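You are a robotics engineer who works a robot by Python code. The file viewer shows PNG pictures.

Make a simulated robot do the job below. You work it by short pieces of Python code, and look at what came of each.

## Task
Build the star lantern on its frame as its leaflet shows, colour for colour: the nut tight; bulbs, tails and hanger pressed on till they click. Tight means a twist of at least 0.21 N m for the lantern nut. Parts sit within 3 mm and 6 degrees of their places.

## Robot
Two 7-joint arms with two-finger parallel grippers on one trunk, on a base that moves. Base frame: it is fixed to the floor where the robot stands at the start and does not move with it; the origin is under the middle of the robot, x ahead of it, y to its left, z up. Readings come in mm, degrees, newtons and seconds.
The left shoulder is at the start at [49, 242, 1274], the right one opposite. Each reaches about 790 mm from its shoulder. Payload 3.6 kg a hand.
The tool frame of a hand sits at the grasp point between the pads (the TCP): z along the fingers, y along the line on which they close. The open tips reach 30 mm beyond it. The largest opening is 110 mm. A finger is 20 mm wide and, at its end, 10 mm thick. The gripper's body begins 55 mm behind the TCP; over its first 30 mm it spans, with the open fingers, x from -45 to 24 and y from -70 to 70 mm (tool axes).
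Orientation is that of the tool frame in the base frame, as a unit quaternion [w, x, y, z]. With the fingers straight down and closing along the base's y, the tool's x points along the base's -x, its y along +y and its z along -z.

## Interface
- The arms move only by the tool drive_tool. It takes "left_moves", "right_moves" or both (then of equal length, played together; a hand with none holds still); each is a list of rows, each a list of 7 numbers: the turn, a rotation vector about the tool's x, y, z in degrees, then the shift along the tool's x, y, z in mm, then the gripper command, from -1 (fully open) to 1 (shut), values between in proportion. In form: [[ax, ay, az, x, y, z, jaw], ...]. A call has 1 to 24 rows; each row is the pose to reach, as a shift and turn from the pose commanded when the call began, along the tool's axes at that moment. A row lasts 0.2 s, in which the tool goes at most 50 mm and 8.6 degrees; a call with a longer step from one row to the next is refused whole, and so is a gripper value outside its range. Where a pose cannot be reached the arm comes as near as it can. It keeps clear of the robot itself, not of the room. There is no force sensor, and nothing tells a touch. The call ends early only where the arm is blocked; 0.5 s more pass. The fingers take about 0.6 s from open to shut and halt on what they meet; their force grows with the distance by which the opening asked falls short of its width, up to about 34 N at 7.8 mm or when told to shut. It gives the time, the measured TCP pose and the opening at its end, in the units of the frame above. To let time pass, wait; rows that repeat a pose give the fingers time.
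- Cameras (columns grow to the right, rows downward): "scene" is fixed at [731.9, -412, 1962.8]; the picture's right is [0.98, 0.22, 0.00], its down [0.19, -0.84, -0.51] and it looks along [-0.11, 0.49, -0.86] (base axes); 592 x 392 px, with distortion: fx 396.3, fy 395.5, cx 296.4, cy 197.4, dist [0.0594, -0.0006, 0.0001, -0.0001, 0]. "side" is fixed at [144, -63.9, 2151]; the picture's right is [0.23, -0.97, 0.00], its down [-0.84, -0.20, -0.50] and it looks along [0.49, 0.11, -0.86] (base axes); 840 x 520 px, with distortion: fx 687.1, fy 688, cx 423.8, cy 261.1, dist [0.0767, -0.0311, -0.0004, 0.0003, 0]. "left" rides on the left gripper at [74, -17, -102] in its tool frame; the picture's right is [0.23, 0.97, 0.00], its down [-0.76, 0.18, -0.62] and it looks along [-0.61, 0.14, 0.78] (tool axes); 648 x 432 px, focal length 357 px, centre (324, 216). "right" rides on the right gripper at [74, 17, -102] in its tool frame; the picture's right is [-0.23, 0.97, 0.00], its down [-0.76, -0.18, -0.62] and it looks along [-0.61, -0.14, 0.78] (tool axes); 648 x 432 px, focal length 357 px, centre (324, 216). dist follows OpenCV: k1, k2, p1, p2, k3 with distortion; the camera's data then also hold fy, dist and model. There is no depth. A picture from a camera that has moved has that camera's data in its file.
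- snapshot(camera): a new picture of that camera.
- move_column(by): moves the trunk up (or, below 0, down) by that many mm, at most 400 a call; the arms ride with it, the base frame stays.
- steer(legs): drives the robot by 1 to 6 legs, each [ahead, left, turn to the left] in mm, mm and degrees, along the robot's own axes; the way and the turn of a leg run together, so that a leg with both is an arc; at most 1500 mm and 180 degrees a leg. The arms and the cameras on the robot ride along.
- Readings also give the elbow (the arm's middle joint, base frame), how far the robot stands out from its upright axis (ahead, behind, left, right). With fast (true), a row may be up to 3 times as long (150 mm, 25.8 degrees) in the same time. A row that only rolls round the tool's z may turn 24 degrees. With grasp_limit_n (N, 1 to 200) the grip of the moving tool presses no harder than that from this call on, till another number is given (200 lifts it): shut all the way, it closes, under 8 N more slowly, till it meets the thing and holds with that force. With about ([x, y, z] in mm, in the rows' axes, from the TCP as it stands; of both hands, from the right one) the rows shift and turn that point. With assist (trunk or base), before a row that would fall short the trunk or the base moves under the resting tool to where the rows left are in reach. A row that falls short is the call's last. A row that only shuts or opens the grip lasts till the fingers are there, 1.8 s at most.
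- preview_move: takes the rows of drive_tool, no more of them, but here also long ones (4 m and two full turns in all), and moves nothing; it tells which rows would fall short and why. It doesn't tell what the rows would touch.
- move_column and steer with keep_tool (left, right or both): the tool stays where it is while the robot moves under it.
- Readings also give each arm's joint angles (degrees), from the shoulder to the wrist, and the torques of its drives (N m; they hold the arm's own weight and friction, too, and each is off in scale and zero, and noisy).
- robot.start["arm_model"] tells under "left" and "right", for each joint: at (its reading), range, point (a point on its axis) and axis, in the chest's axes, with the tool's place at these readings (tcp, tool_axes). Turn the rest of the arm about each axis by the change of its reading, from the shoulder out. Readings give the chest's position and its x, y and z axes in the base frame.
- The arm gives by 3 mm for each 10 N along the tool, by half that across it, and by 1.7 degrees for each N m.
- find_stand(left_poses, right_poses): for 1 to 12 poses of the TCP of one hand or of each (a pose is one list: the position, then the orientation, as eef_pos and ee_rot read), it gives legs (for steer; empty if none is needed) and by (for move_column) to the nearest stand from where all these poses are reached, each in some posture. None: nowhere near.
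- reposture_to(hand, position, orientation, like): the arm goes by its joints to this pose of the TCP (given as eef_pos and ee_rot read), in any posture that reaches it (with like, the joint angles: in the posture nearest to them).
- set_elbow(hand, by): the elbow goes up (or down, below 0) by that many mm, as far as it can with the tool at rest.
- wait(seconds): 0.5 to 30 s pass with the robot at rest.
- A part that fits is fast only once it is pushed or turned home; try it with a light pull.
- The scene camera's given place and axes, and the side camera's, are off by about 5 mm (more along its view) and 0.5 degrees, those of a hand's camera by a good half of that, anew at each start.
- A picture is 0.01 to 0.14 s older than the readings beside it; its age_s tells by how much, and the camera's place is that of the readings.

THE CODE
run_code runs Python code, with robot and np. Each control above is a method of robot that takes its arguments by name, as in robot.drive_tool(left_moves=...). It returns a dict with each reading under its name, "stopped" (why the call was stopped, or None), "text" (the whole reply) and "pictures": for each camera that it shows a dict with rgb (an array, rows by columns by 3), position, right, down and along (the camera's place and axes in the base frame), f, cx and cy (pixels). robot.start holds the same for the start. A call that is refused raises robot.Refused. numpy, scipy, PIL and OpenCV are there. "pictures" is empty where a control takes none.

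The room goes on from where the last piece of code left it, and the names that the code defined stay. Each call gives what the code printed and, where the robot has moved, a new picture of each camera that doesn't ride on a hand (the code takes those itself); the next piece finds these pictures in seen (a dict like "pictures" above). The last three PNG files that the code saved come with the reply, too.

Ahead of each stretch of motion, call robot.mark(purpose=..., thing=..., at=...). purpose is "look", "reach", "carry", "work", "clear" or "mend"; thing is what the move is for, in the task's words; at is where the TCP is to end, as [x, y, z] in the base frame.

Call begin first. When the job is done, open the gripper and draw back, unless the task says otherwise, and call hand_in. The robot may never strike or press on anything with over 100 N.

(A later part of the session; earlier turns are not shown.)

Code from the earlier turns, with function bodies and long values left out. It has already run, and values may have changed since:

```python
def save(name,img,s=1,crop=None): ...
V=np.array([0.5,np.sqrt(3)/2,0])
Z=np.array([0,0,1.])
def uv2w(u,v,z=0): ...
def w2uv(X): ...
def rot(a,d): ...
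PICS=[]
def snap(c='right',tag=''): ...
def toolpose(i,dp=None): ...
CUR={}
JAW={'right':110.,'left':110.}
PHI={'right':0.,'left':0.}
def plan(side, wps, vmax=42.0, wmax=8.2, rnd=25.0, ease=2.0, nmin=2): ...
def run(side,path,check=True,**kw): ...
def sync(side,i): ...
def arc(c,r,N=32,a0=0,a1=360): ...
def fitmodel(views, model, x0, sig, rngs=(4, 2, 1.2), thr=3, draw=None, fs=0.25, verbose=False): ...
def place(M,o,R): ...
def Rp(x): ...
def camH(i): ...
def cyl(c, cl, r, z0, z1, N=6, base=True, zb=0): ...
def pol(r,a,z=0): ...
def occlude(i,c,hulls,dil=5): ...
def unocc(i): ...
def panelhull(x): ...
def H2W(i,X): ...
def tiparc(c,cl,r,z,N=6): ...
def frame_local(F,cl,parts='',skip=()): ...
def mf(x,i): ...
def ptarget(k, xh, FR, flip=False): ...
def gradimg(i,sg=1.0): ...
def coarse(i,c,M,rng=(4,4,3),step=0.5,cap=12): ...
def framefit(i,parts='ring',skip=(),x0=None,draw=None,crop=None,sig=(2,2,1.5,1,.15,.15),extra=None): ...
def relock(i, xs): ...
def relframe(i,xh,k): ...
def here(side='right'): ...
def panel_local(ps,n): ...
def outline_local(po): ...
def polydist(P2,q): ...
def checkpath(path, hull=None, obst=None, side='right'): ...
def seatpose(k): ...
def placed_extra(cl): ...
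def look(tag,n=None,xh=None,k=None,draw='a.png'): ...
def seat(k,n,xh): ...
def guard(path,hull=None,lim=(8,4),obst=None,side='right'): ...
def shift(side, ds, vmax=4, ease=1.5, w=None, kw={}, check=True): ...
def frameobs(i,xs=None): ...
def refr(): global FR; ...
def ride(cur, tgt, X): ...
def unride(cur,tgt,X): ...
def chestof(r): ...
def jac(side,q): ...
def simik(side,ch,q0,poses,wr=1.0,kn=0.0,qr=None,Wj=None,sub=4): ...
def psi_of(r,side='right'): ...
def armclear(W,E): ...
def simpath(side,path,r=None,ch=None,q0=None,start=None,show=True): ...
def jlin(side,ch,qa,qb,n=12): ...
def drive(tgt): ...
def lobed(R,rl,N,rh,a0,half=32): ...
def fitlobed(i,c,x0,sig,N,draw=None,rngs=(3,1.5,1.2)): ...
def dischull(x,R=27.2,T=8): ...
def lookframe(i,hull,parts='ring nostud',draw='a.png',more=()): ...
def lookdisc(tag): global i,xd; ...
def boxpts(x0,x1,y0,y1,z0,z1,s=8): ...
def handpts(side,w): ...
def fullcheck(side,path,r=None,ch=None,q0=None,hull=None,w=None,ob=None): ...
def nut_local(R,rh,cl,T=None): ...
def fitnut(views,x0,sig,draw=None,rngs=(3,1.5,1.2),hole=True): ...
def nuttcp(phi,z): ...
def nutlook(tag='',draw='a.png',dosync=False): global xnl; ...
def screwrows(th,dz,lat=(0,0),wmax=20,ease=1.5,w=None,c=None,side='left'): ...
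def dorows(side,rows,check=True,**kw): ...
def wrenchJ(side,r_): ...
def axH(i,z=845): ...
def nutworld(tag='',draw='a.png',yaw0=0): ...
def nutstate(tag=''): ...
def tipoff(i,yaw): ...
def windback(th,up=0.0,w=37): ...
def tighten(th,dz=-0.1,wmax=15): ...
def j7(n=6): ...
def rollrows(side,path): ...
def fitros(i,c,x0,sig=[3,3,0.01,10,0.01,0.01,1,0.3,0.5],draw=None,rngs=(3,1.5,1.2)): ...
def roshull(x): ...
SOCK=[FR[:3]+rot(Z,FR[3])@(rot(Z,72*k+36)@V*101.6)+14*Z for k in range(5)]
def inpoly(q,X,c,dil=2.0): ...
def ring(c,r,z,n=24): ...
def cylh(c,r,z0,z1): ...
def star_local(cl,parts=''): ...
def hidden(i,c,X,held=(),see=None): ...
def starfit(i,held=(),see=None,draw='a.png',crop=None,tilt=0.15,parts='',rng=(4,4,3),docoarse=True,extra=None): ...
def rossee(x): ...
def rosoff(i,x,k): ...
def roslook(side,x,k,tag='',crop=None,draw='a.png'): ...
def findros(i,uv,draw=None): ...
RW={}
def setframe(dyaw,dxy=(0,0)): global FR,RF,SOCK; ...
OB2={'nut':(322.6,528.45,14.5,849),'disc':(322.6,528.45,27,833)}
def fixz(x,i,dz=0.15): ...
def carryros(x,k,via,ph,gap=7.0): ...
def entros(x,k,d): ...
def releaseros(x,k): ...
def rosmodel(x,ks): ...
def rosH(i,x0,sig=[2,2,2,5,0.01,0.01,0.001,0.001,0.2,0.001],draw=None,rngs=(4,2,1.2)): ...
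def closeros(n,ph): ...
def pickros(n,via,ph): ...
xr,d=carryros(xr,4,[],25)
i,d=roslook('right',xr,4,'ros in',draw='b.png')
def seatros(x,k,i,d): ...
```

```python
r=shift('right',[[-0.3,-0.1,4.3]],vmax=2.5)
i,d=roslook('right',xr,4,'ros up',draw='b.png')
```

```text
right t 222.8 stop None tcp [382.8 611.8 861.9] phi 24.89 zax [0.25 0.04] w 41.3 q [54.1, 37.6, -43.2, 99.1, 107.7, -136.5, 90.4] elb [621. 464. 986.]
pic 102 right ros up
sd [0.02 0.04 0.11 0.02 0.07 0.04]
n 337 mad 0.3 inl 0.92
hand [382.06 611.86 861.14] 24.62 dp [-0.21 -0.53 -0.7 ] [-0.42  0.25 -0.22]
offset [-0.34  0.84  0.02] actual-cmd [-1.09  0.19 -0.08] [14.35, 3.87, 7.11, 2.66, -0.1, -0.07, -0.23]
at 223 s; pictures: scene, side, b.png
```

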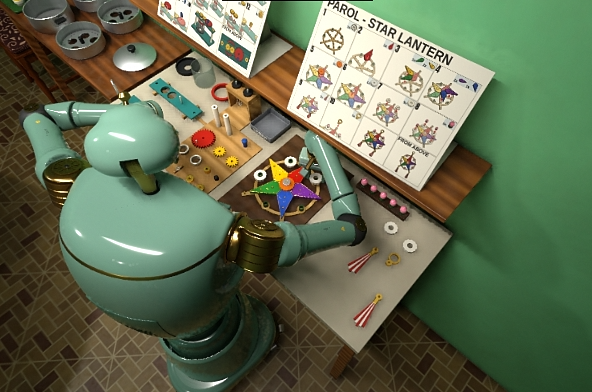

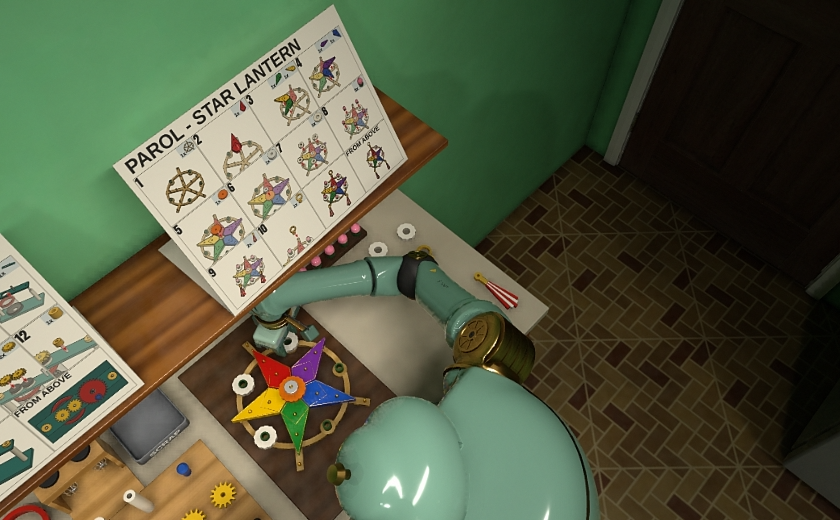

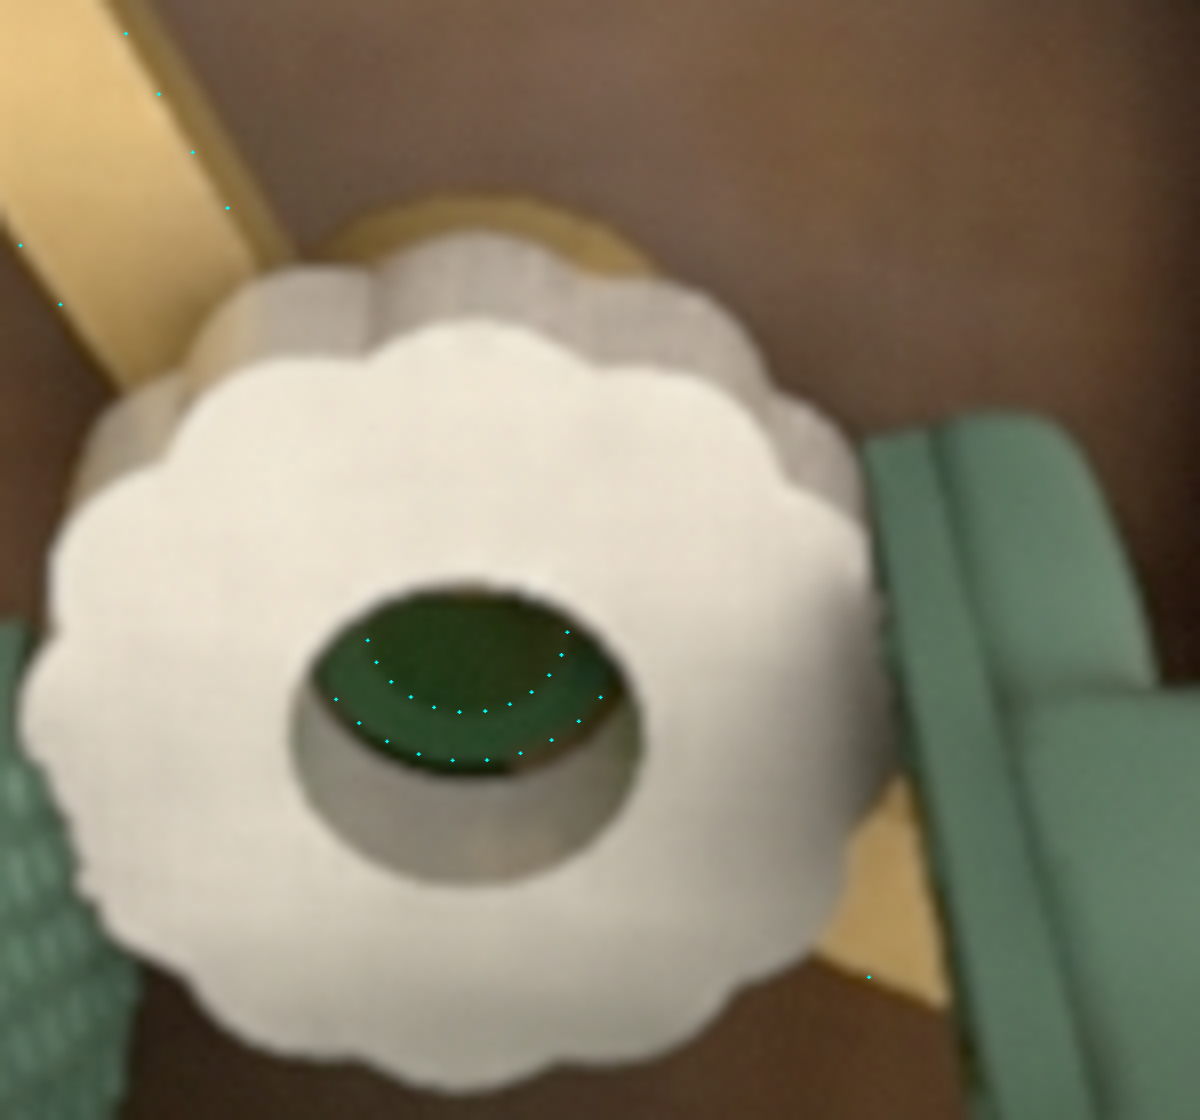

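```python
r=shift('right',[[0.15,-0.1,-3.6]],vmax=1.8)
i,d=roslook('right',xr,4,'ros in',draw='b.png')
i,d=seatros(xr,4,i,d)
```

```text
right t 223.9 stop None tcp [383.  611.9 858. ] phi 24.89 zax [0.25 0.04] w 41.3 q [53.3, 37.7, -42.9, 99.1, 106.8, -135.9, 89.6] elb [622. 465. 982.]
pic 103 right ros in
sd [0.02 0.04 0.1  0.02 0.06 0.04]
n 336 mad 0.297 inl 0.9
hand [382.91 611.23 857.22] 24.67 dp [-0.46 -0.46 -0.93] [-0.31  0.27 -0.23]
offset [ 0.5   0.24 -3.9 ] actual-cmd [-0.39 -0.35 -0.39] [13.79, 4.02, 6.99, 2.75, -0.31, -0.31, -0.15]
right t 225.1 stop None tcp [381.9 612.4 846.7] phi 24.89 zax [0.25 0.04] w 41.3 q [51.8, 36.9, -42.4, 98.3, 104.1, -134.4, 87.7] elb [621. 461. 973.]
pic 104 right ros seat
sd [0.02 0.04 0.1  0.02 0.07 0.04]
n 315 mad 0.309 inl 0.91
hand [382.32 610.92 846.32] 24.67 dp [ 0.42 -0.83  0.17] [-0.27  0.18 -0.2 ]
offset [ -0.04  -0.02 -14.8 ] actual-cmd [-0.83 -0.58 -0.2 ] [13.15, 4.09, 6.83, 3.29, -0.03, 0.0, -0.2]
at 225 s; pictures: scene, side, b.png, a.png
```

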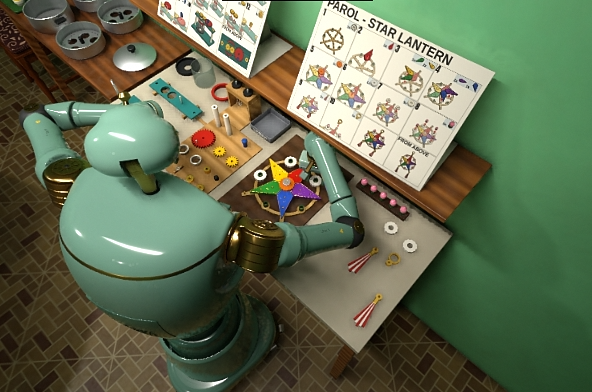

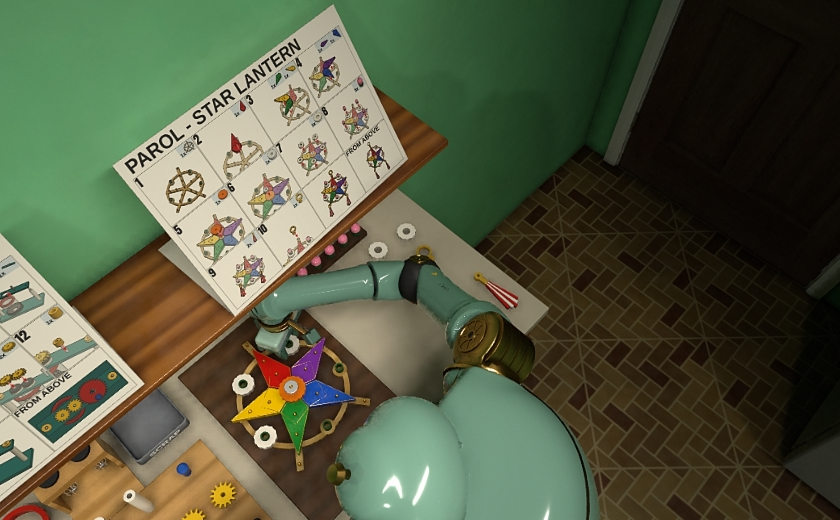

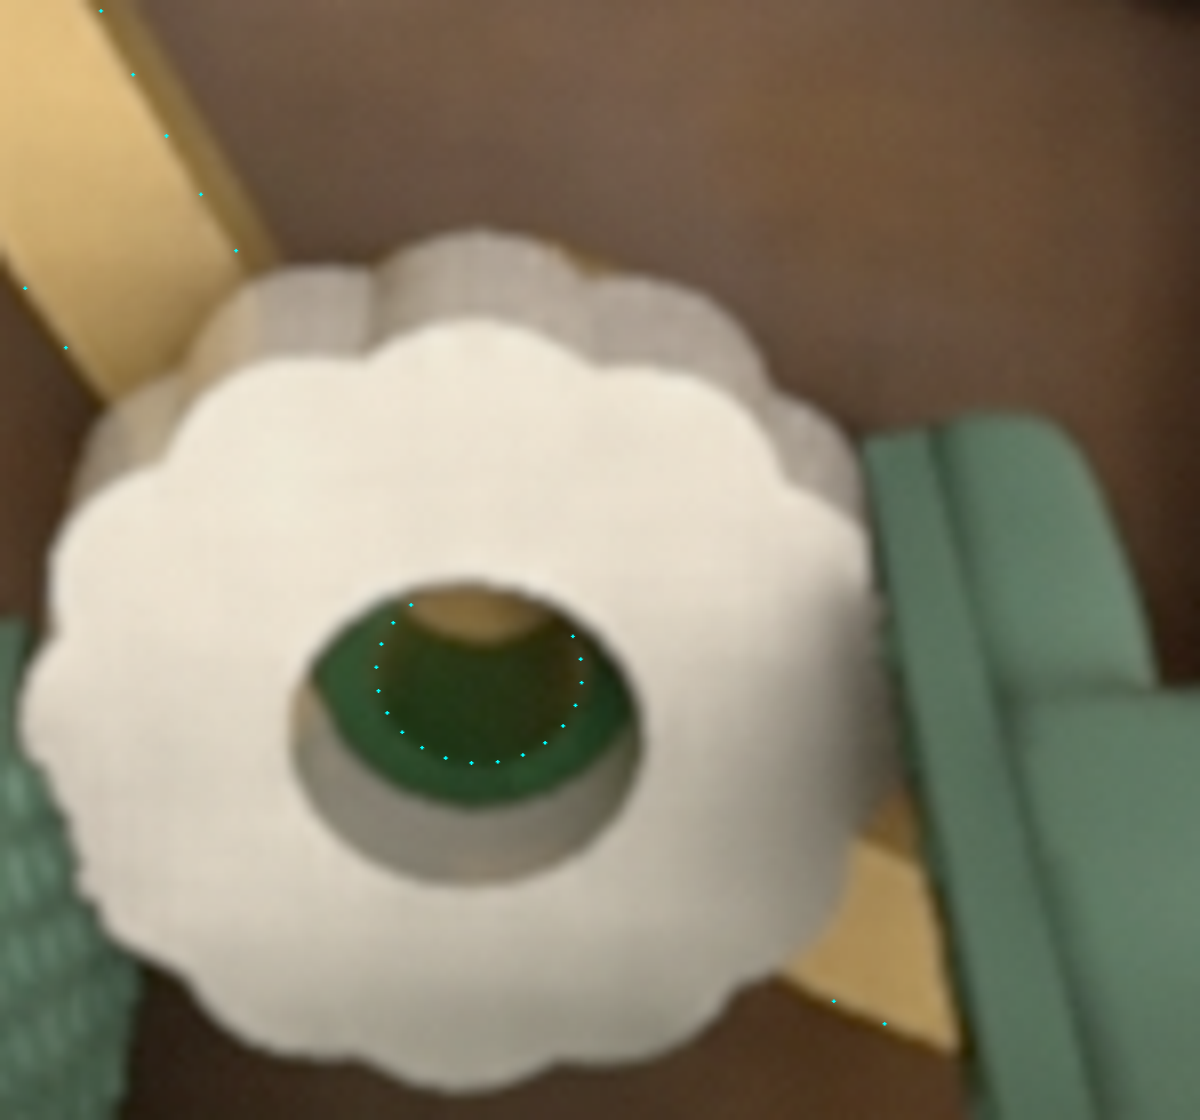

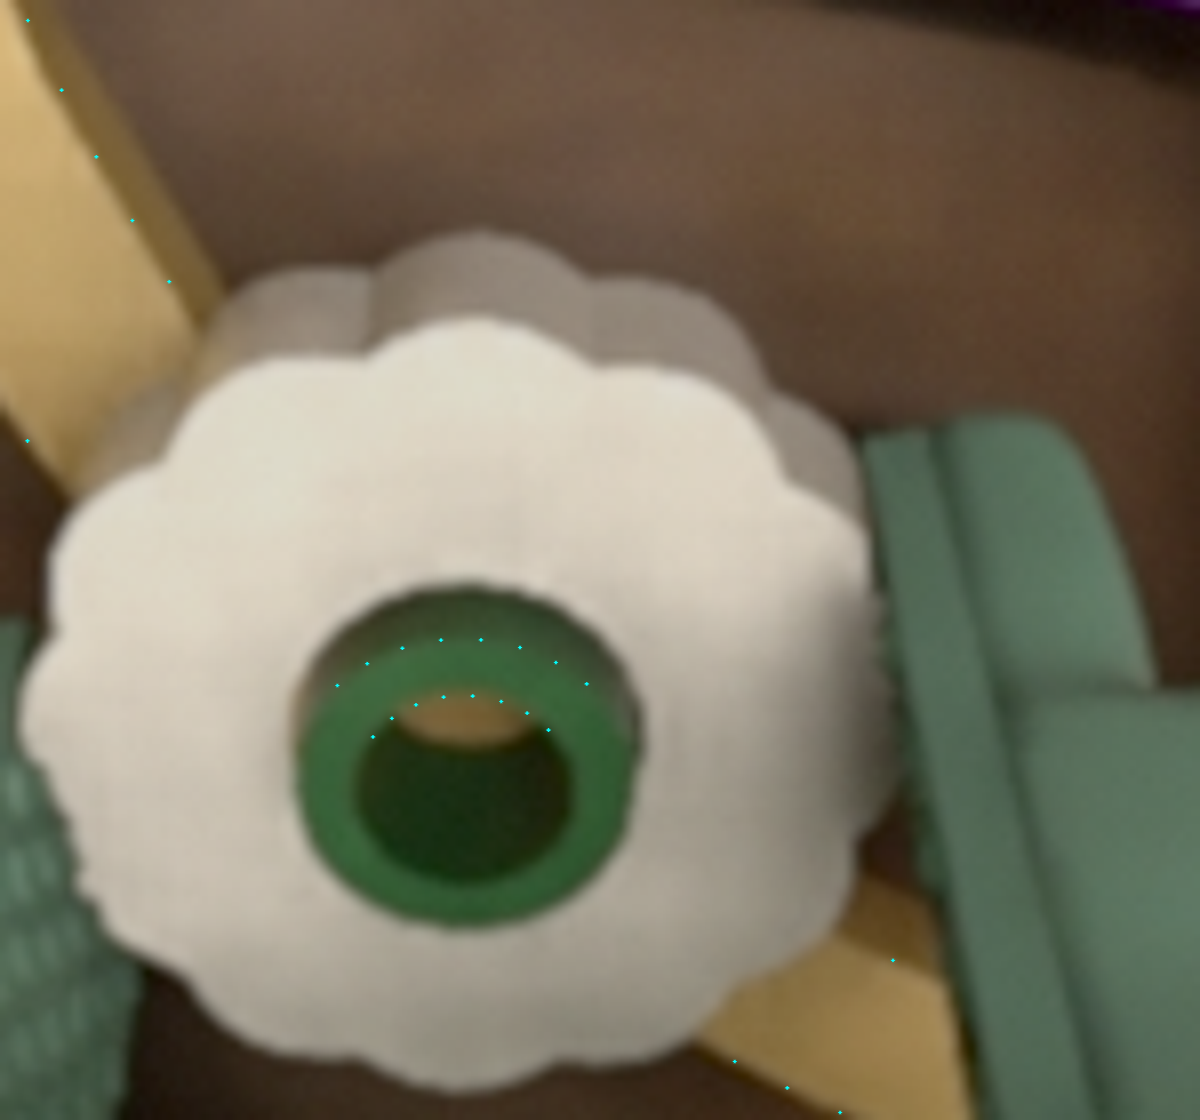

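```python
releaseros(xr,4);c=here('right')
xr=pickros('w3',[(c[0],c[1],866,25,52),(560,632,866,23,55)],21.4)
save('a.png',PICS[-1]['rgb'],2)
```

```text
right t 225.7 stop None tcp [383.  612.4 846.3] phi 24.89 zax [0.25 0.04] w 51.6 q [51.8, 36.8, -42.4, 98.1, 104.0, -134.4, 87.6] elb [623. 459. 975.]
pic 105 right ros released
n 85 mad 0.154 inl 0.95
105 [383.41 609.35 823.32] [ 9.81 -0.   -0.   22.05  6.75  8.82] sd [0.02 0.04 0.06 0.14 0.01 0.01 0.   0.   0.02]
sync: actual-assumed [-0.83 -0.58 -0.2 ] [ 0.23  0.   -0.45]
shelf clearance wrist/forearm/elbow [ 21.  38. 113.] joint margins [ 85.  60. 104.  41.  55.  28.  83.] elbow z min 980 end [  19.   64.   -7.   89.  101. -113.   40.] [ 775.  373. 1020.]
rows 11 [('sock4', 7.1, 'hand', 1), ('pin0_89', 21.3, 'hand', 0), ('pin0_49', 25.3, 'hand', 0), ('bulb4', 32.7, 'hand', 8), ('disc', 34.1, 'hand', 0), ('pin4_89', 36.2, 'hand', 2)]
rows 11 min shelf 21.0 min obstacle 62.2 at row 0.75
right t 228.3 stop None tcp [678.8 647.  829.7] phi 21.89 zax [-0.14  0.29] w 55.7 q [18.9, 63.2, -5.6, 89.0, 100.9, -113.8, 39.7] elb [ 771.  375. 1015.]
pic 106 right at w3
n 113 mad 0.149 inl 0.97
rosette in hand [ -0.19  -2.16 -23.64] [-15.64  -0.    -0.    22.05   6.75   8.88   9.9 ] sd [0.03 0.02 0.06 0.13 0.01 0.01 0.   0.   0.01 0.  ]
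right t 229.8 stop None tcp [679.  647.1 830.2] phi 21.89 zax [-0.03  0.25] w 41.7 q [18.9, 62.4, -4.9, 88.8, 100.6, -114.9, 39.9] elb [ 770.  373. 1015.]
pic 107 right grip w3
n 94 mad 0.149 inl 0.97
rosette in hand [  0.56  -2.23 -24.51] [-15.29  -0.    -0.    22.05   6.75   8.91   9.9 ] sd [0.03 0.03 0.07 0.14 0.01 0.01 0.   0.   0.01 0.  ]
n 94 mad 0.145 inl 0.97
rosette in hand [  0.53  -2.32 -24.36] [-15.26  -0.    -0.    22.02   6.75   8.91   9.9 ] sd [0.01 0.01 0.   0.14 0.01 0.01 0.01 0.   0.01 0.  ]
at 230 s; pictures: scene, side, b.png, a.png
```

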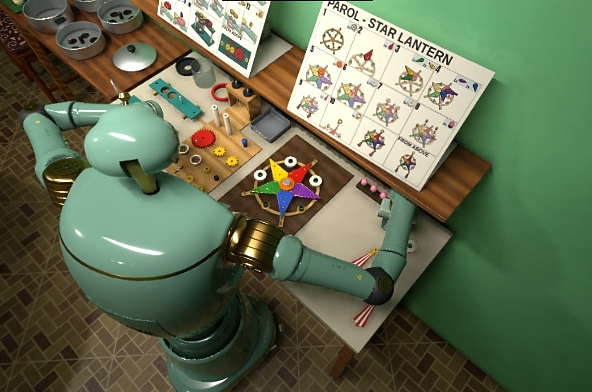

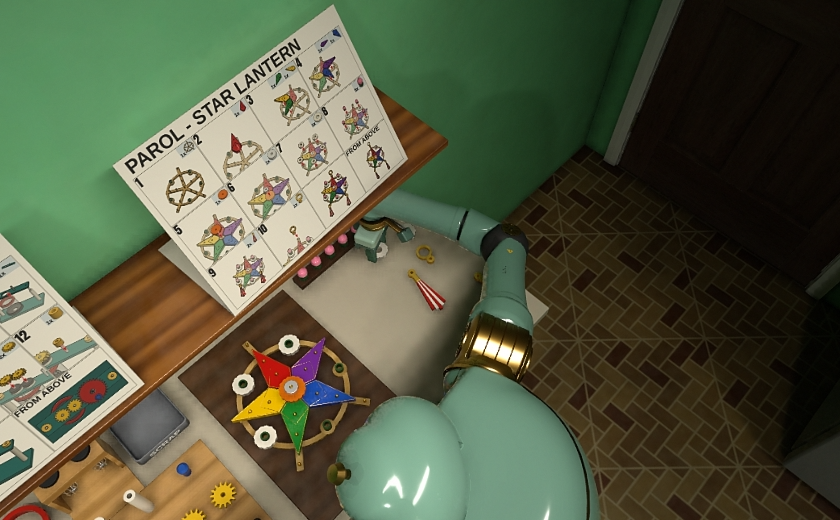

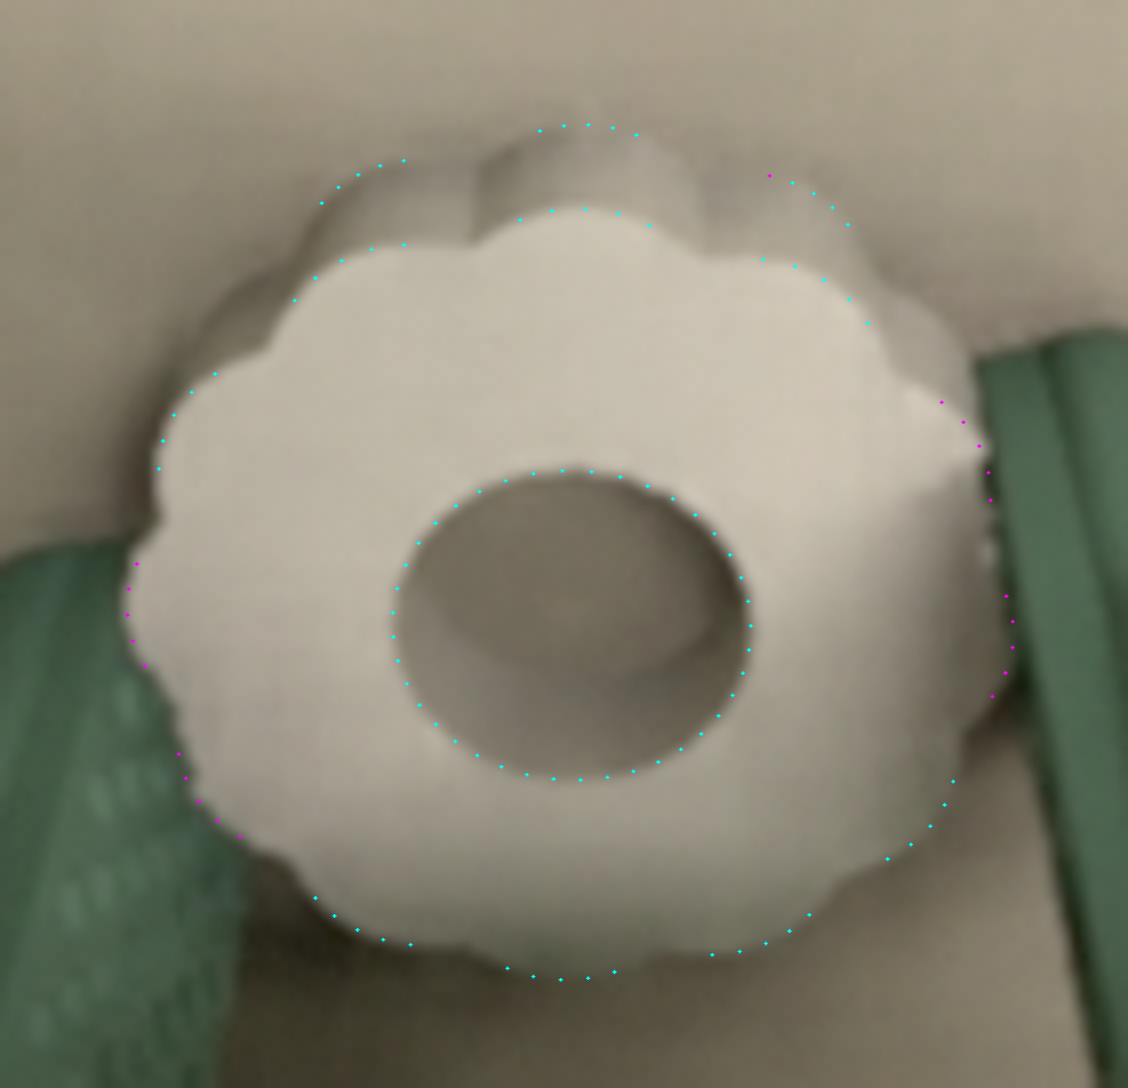

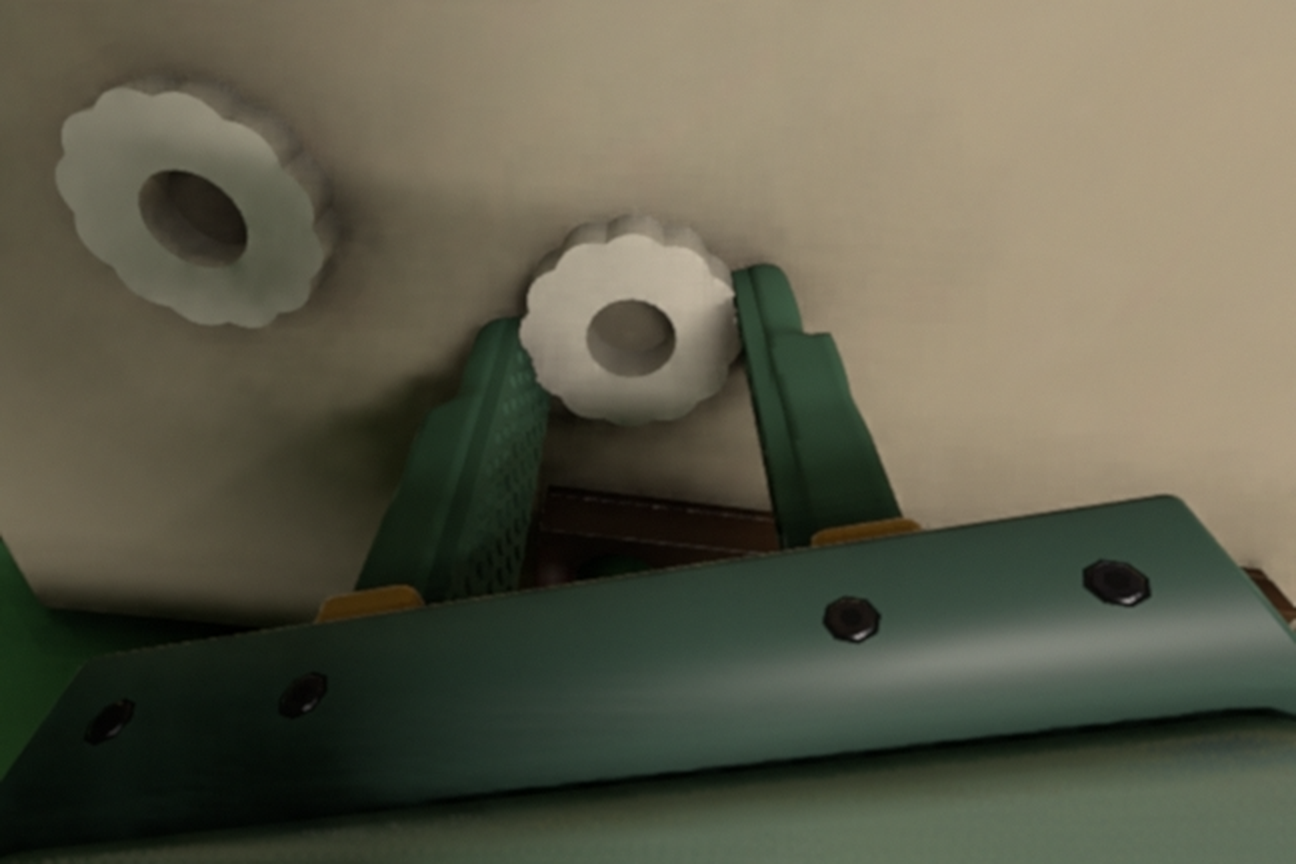

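```python
def carryros(x,k,via,ph,gap=13.0,top=22.0):
    c=here('right');t=w2uv(SOCK[k]-rot(Z,ph)@np.r_[x[:2]-0.5*V[:2],0]);t[2]=827+gap+10-x[2];JAW['right']=0
    path=plan('right',[(c[0],c[1],866,PHI['right'],0)]+[(*v,0) for v in via]+[(t[0],t[1],t[2]+top,ph,0),(*t,ph,0)],rnd=16,vmax=40,ease=2.5)
    o,cl,mg=fullcheck('right',path,hull=roshull(x),w=42,ob=OB2);guard(path,roshull(x));assert cl>3 and mg>4
    robot.mark(purpose='carry',thing='rosette',at=uv2w(t[0],t[1],846).tolist())
    r=run('right',path)
    p=snap('right','ros hover');i=len(PICS)-1
    starfit(i,[roshull(x)],rossee(x));x2=rosH(i,x,[2,2,0.001,5,0.01,0.01,0.3,0.001,0.2,0.001]);sync('right',i);d=rosoff(i,x2,k);print('offset',d.round(2));return x2,d
xr,d=carryros(xr,2,[(560,560,870,25),(440,470,890,28)],30)
```

```text
shelf clearance wrist/forearm/elbow [16. 32. 92.] joint margins [83. 56. 83.  8. 41. 21. 41.] elbow z min 980 end [  57.   33.  -63.  128.  118. -143.  130.] [594. 472. 980.]
rows 15 [('sock2', 18.7, 'hand', 14), ('sock3', 27.6, 'hand', 9), ('pin3_89', 31.0, 'hand', 10), ('bulb4', 34.9, 'hand', 0), ('pin2_89', 36.8, 'hand', 14), ('pin3_49', 37.5, 'hand', 14)]
rows 15 min shelf 15.3 min obstacle 71.1 at row 12.25
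right t 233.3 stop None tcp [320.5 429.5 874.5] phi 30.16 zax [0.2 0.3] w 41.7 q [59.9, 34.3, -66.4, 128.7, 115.7, -138.9, 128.5] elb [594. 478. 985.]
pic 108 right ros hover
sd [0.03 0.03 0.06 0.02 0.04 0.05]
n 428 mad 0.315 inl 0.81
hand [321.47 429.31 874.04] 30.08 dp [ 0.12 -0.11 -0.21] [-0.14  0.24 -0.06]
n 94 mad 0.147 inl 0.99
rosette in hand [  0.48  -2.17 -24.36] [-15.23  -0.    -0.    22.12   6.75   8.87   9.9 ] sd [0.01 0.01 0.   0.13 0.01 0.01 0.01 0.   0.01 0.  ]
sync: actual-assumed [ 1.93  0.28 -0.33] [0.19 0.09 0.08]
offset [ 1.51  0.92 12.66]
at 233 s; pictures: scene, side, a.png
```

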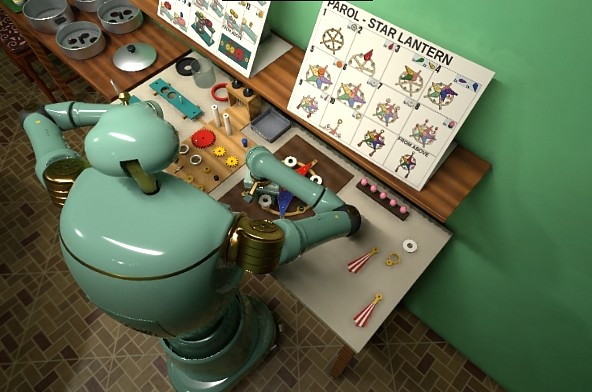

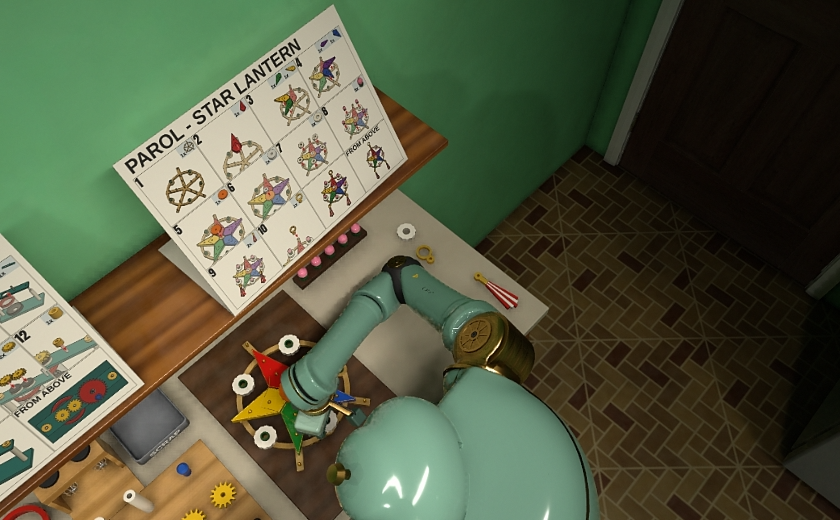

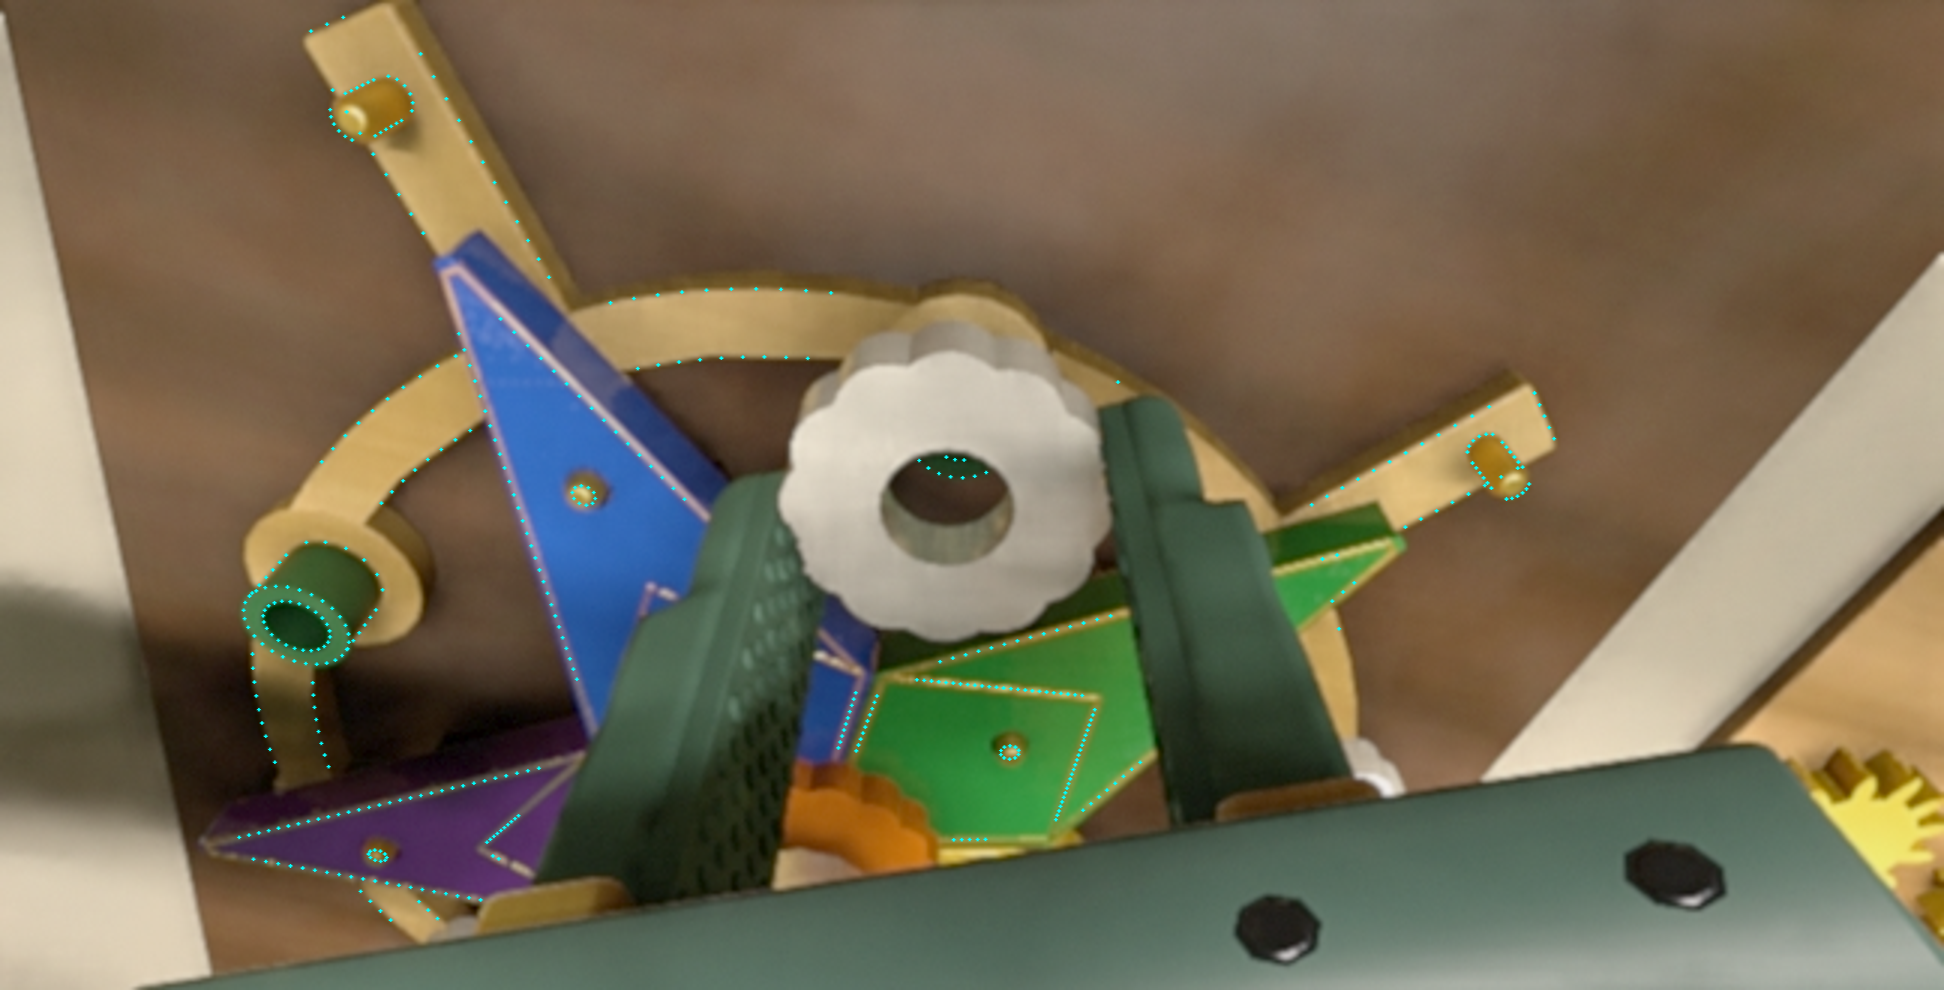

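```python
def entros(x,k,d,g=3.0):
    b=rot(Z,PHI['right'])@(0.45*V);b=w2uv(b);e=d-b
    r=shift('right',[[-e[0],-e[1],-d[2]+g]],vmax=3.5)
    i,d=roslook('right',x,k,'ros near',draw='b.png');sync('right',i);e=d-b
    r=shift('right',[[-e[0],-e[1],-d[2]-0.3],[-e[0],-e[1],-d[2]-3.2]],vmax=2)
    i,d=roslook('right',x,k,'ros in');return i,d
i,d=entros(xr,2,d)
i,d=seatros(xr,2,i,d)
```

```text
right t 234.4 stop None tcp [320.4 429.7 866. ] phi 30.16 zax [0.2 0.3] w 41.7 q [58.1, 33.9, -66.2, 127.8, 113.4, -138.5, 127.0] elb [595. 476. 978.]
pic 109 right ros near
sd [0.04 0.04 0.1  0.04 0.07 0.07]
n 404 mad 0.416 inl 0.79
hand [319.84 429.36 864.8 ] 30.06 dp [ 0.22 -0.71 -0.24] [-0.23  0.22 -0.1 ]
offset [-0.1   0.94  3.43] actual-cmd [0.1  0.59 0.42] [11.31, 0.9, 6.66, 2.71, -0.23, -0.02, -0.2]
sync: actual-assumed [0.1  0.59 0.42] [-0.06 -0.04 -0.02]
right t 235.5 stop None tcp [317.4 430.5 860.6] phi 30.16 zax [0.34 0.38] w 41.7 q [57.4, 33.7, -66.3, 127.5, 112.3, -138.3, 126.5] elb [594. 472. 975.]
pic 110 right ros in
sd [0.04 0.04 0.09 0.03 0.06 0.07]
n 396 mad 0.422 inl 0.79
hand [319.25 428.46 860.98] 30.12 dp [ 1.19 -1.28  0.23] [-0.14  0.3  -0.06]
offset [-0.71  0.12 -0.4 ] actual-cmd [-0.46 -0.35  2.81] [9.11, 2.1, 4.04, 1.61, 0.12, 0.15, -0.16]
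Traceback (most recent call last):
  File "code141", line 8, in <module>
    i,d=seatros(xr,2,i,d)
        ~~~~~~~^^^^^^^^^^
  File "code136", line 5, in seatros
    assert lag<0.9 and d[2]<-1.6,'not in'
           ^^^^^^^^^^^^^^^^^^^^^
AssertionError: not in
at 236 s; pictures: scene, side, b.png, a.png
```

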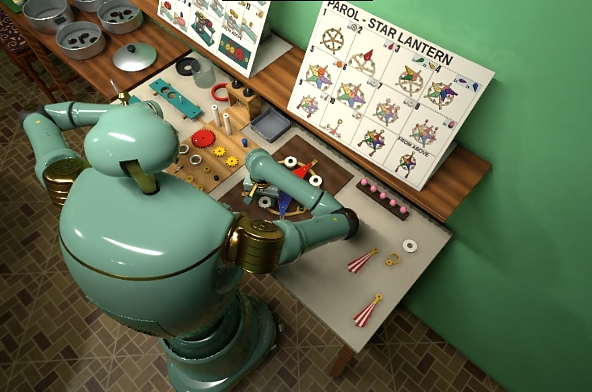

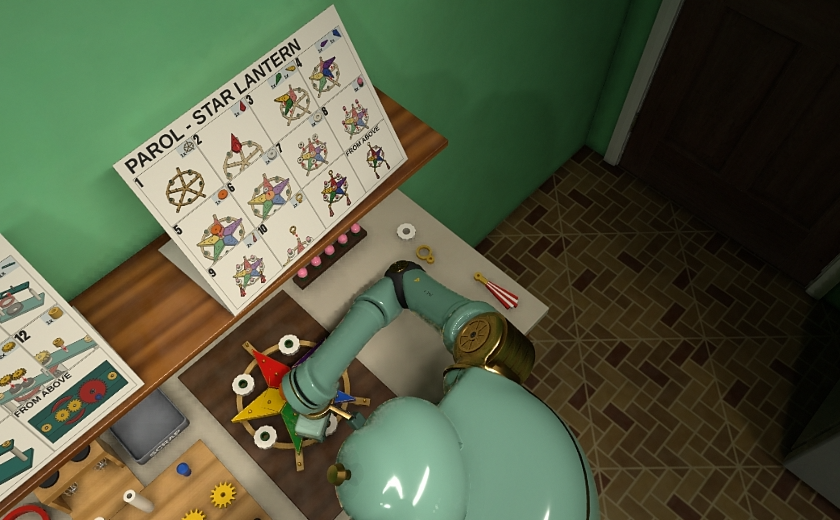

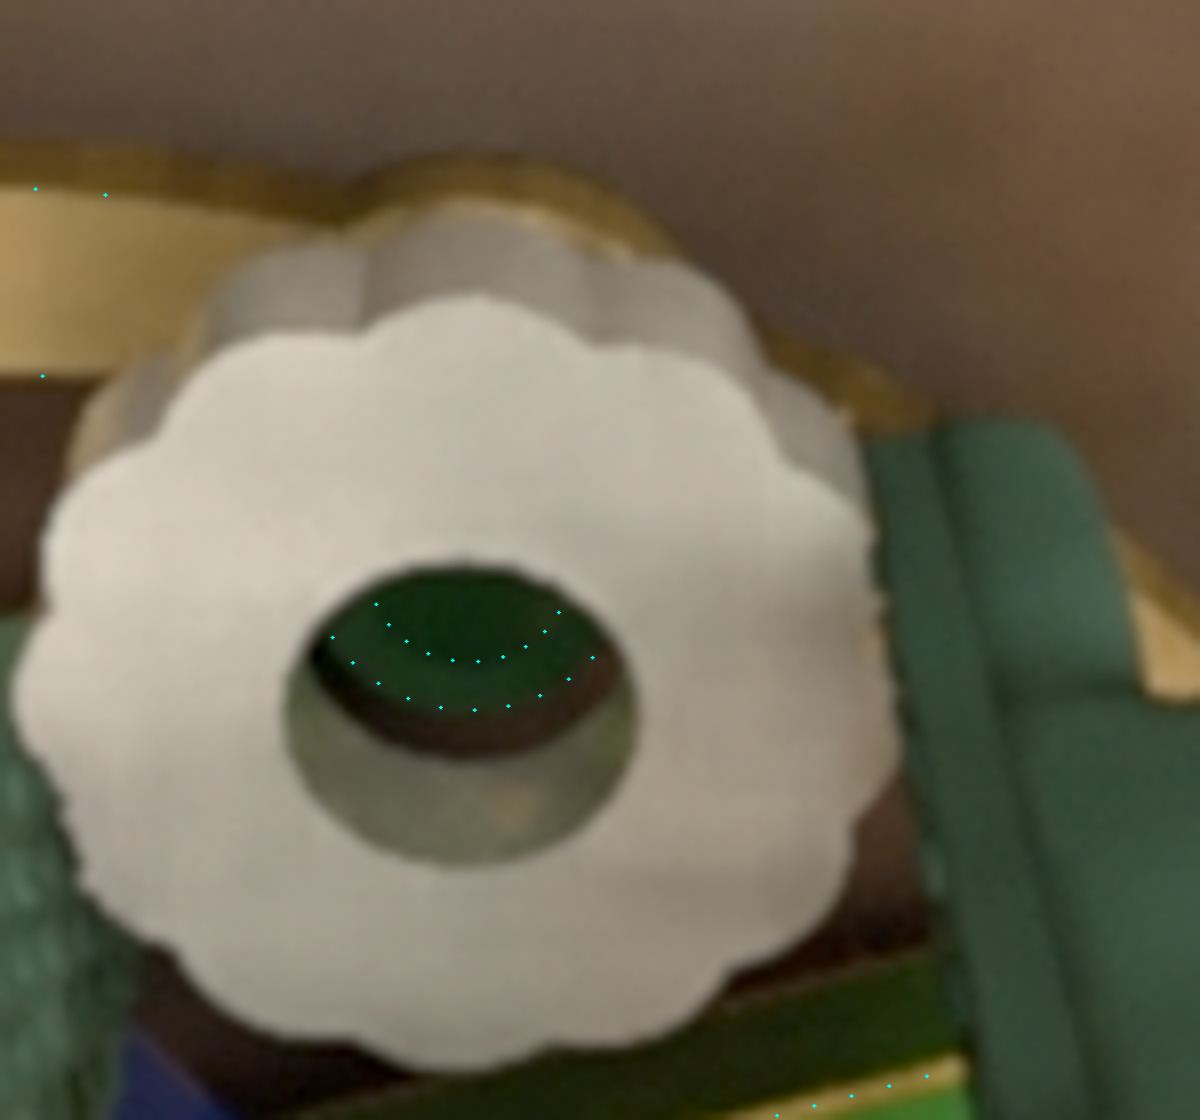

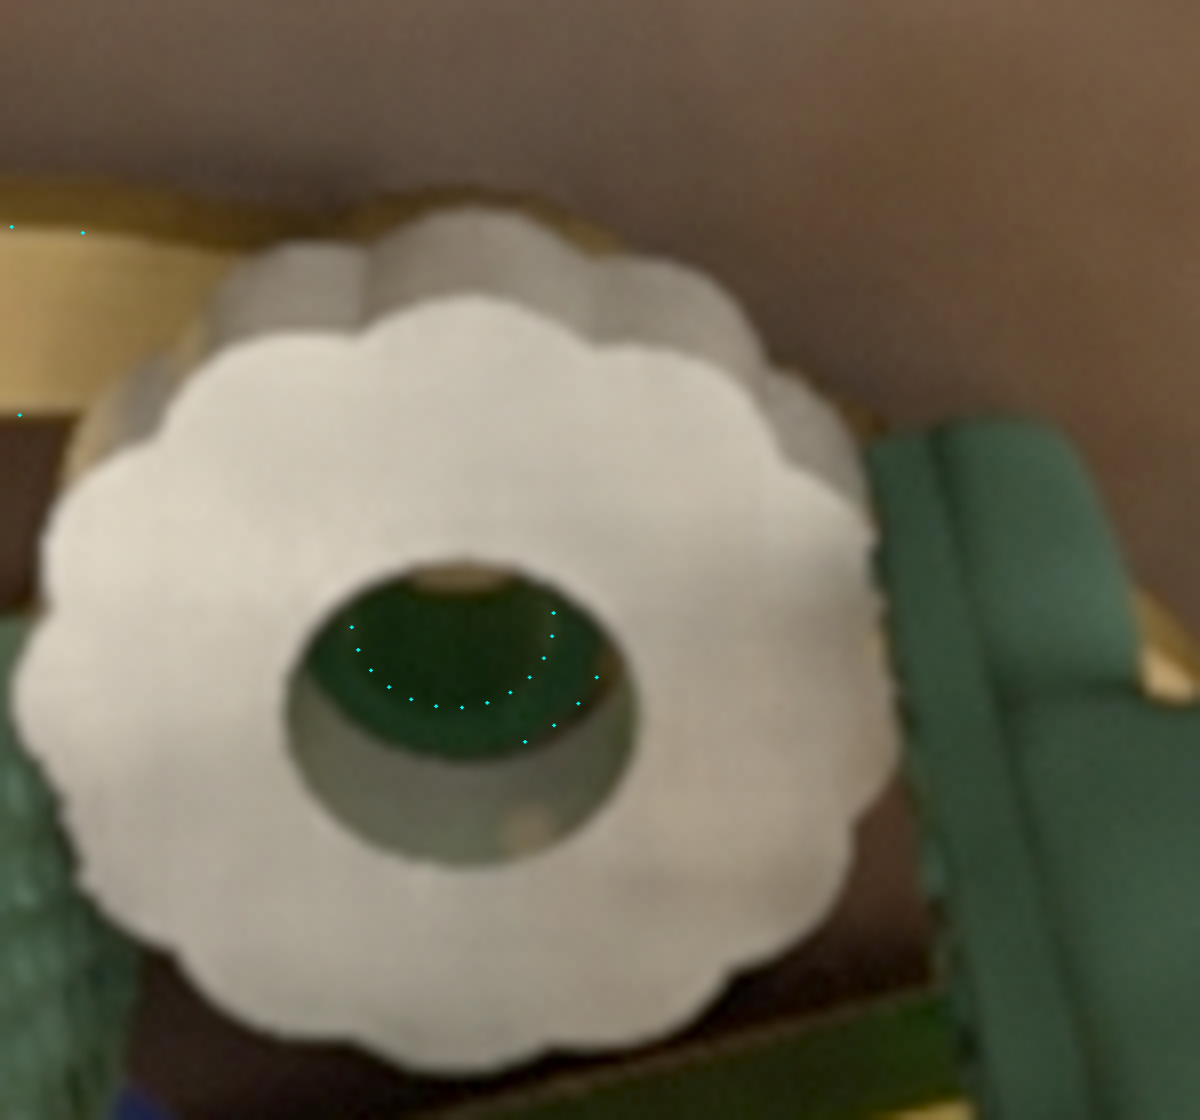

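```python
r=shift('right',[[0.25,0.1,3.7]],vmax=2.5)
i,d=roslook('right',xr,2,'ros up',draw='b.png');print(w2uv(rot(Z,-30)@uv2w(*d)))
```

```text
right t 236.4 stop None tcp [317.2 430.7 860.6] phi 30.0 zax [0.31 0.27] w 41.7 q [57.6, 33.7, -66.4, 127.5, 112.4, -138.1, 126.5] elb [594. 471. 977.]
pic 111 right ros up
sd [0.04 0.03 0.09 0.03 0.06 0.06]
n 389 mad 0.43 inl 0.77
hand [319.12 428.7  861.  ] 30.1 dp [ 0.87 -1.27  0.29] [-0.18  0.33  0.05]
offset [-0.84  0.27 -0.37] actual-cmd [-0.85 -0.21 -0.87] [10.68, 1.55, 6.48, 2.38, -0.29, -0.02, -0.25]
[-0.58801647  0.65227773 -0.36884221]
at 236 s; pictures: scene, side, b.png
```

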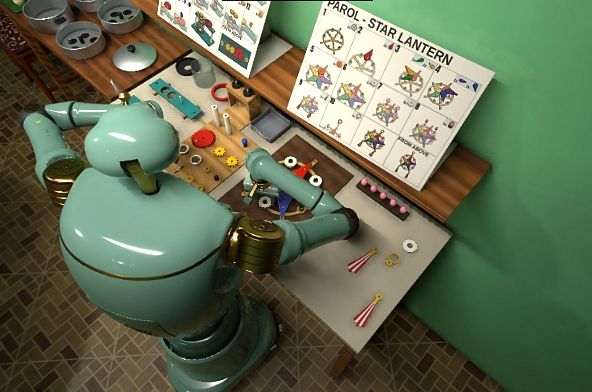

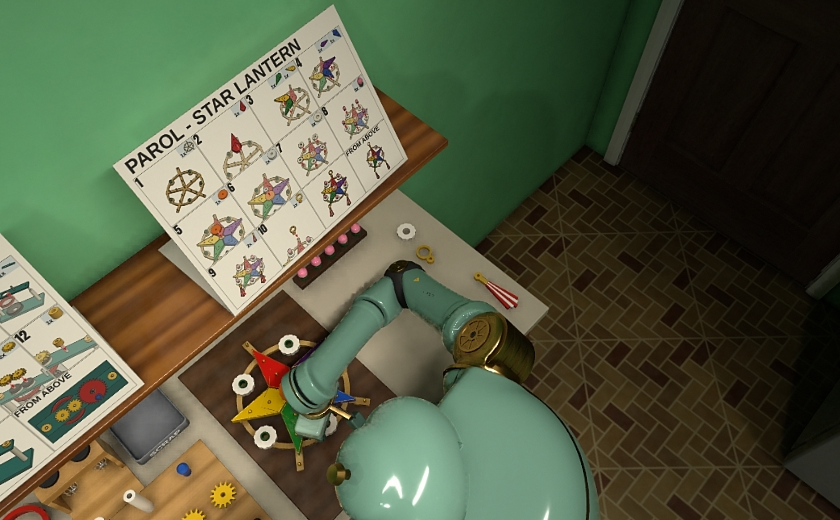

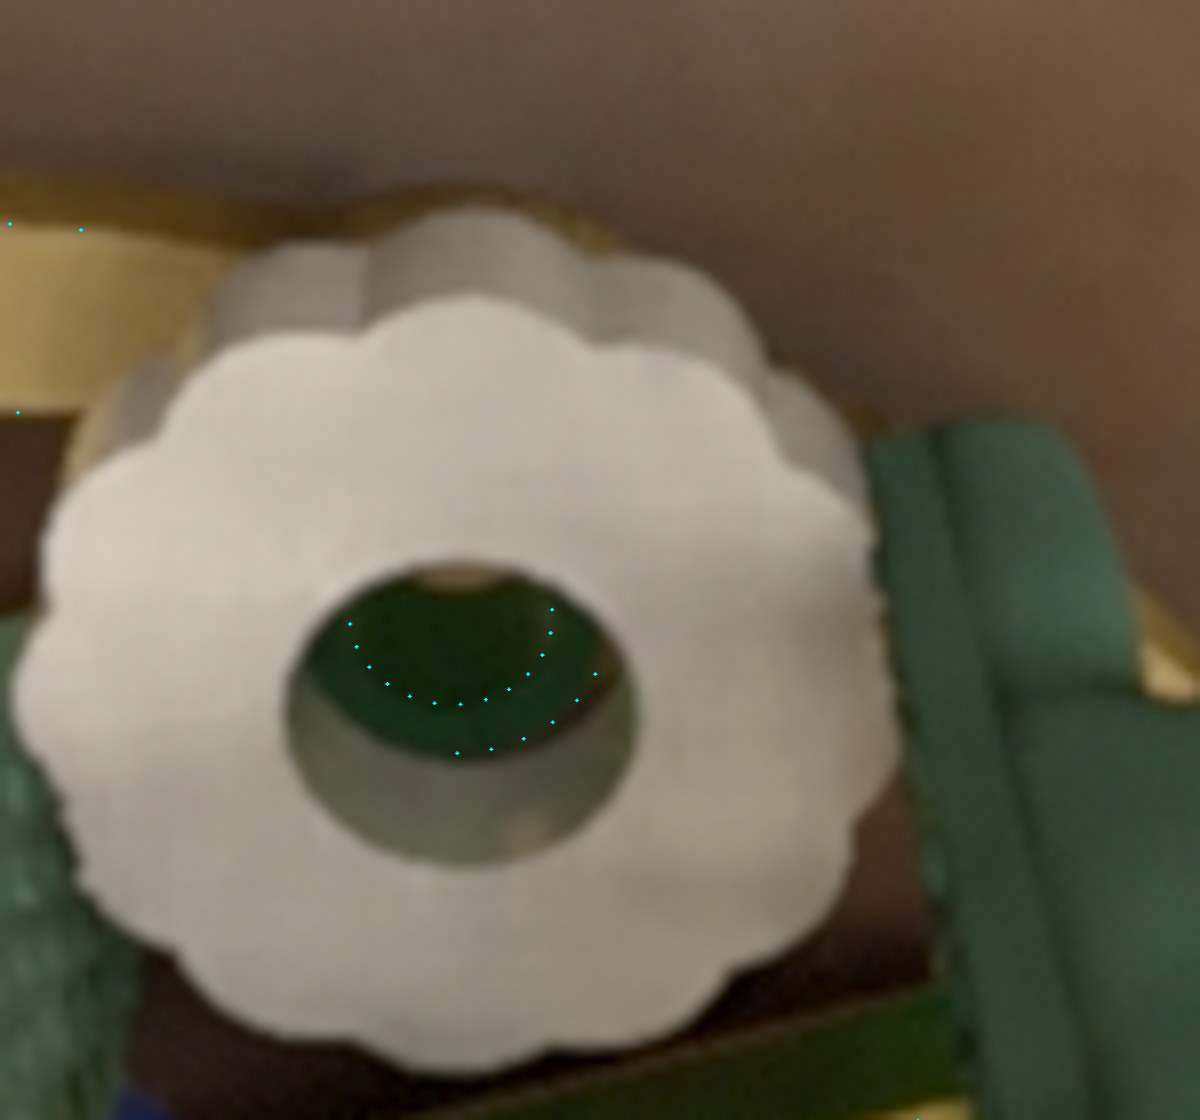

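```python
r=shift('right',[[0.6,0.1,0.7]],vmax=1)
i,d=roslook('right',xr,2,'ros up',draw='b.png');print(w2uv(rot(Z,-30)@uv2w(*d)))
```

```text
right t 237.2 stop None tcp [318.2 428.9 863.1] phi 30.0 zax [0.23 0.41] w 41.7 q [57.8, 33.8, -66.4, 127.7, 112.6, -138.1, 126.6] elb [593. 469. 979.]
pic 112 right ros up
sd [0.05 0.04 0.11 0.04 0.07 0.08]
n 406 mad 0.421 inl 0.79
hand [319.49 428.72 862.19] 30.1 dp [ 0.62 -1.05 -0.23] [-0.21  0.25  0.11]
offset [-0.49  0.3   0.82] actual-cmd [-1.08 -0.29 -0.38] [11.86, 1.06, 6.59, 2.27, -0.13, -0.03, -0.2]
[-0.27191229  0.50591909  0.81640818]
at 237 s; pictures: scene, side, b.png
```

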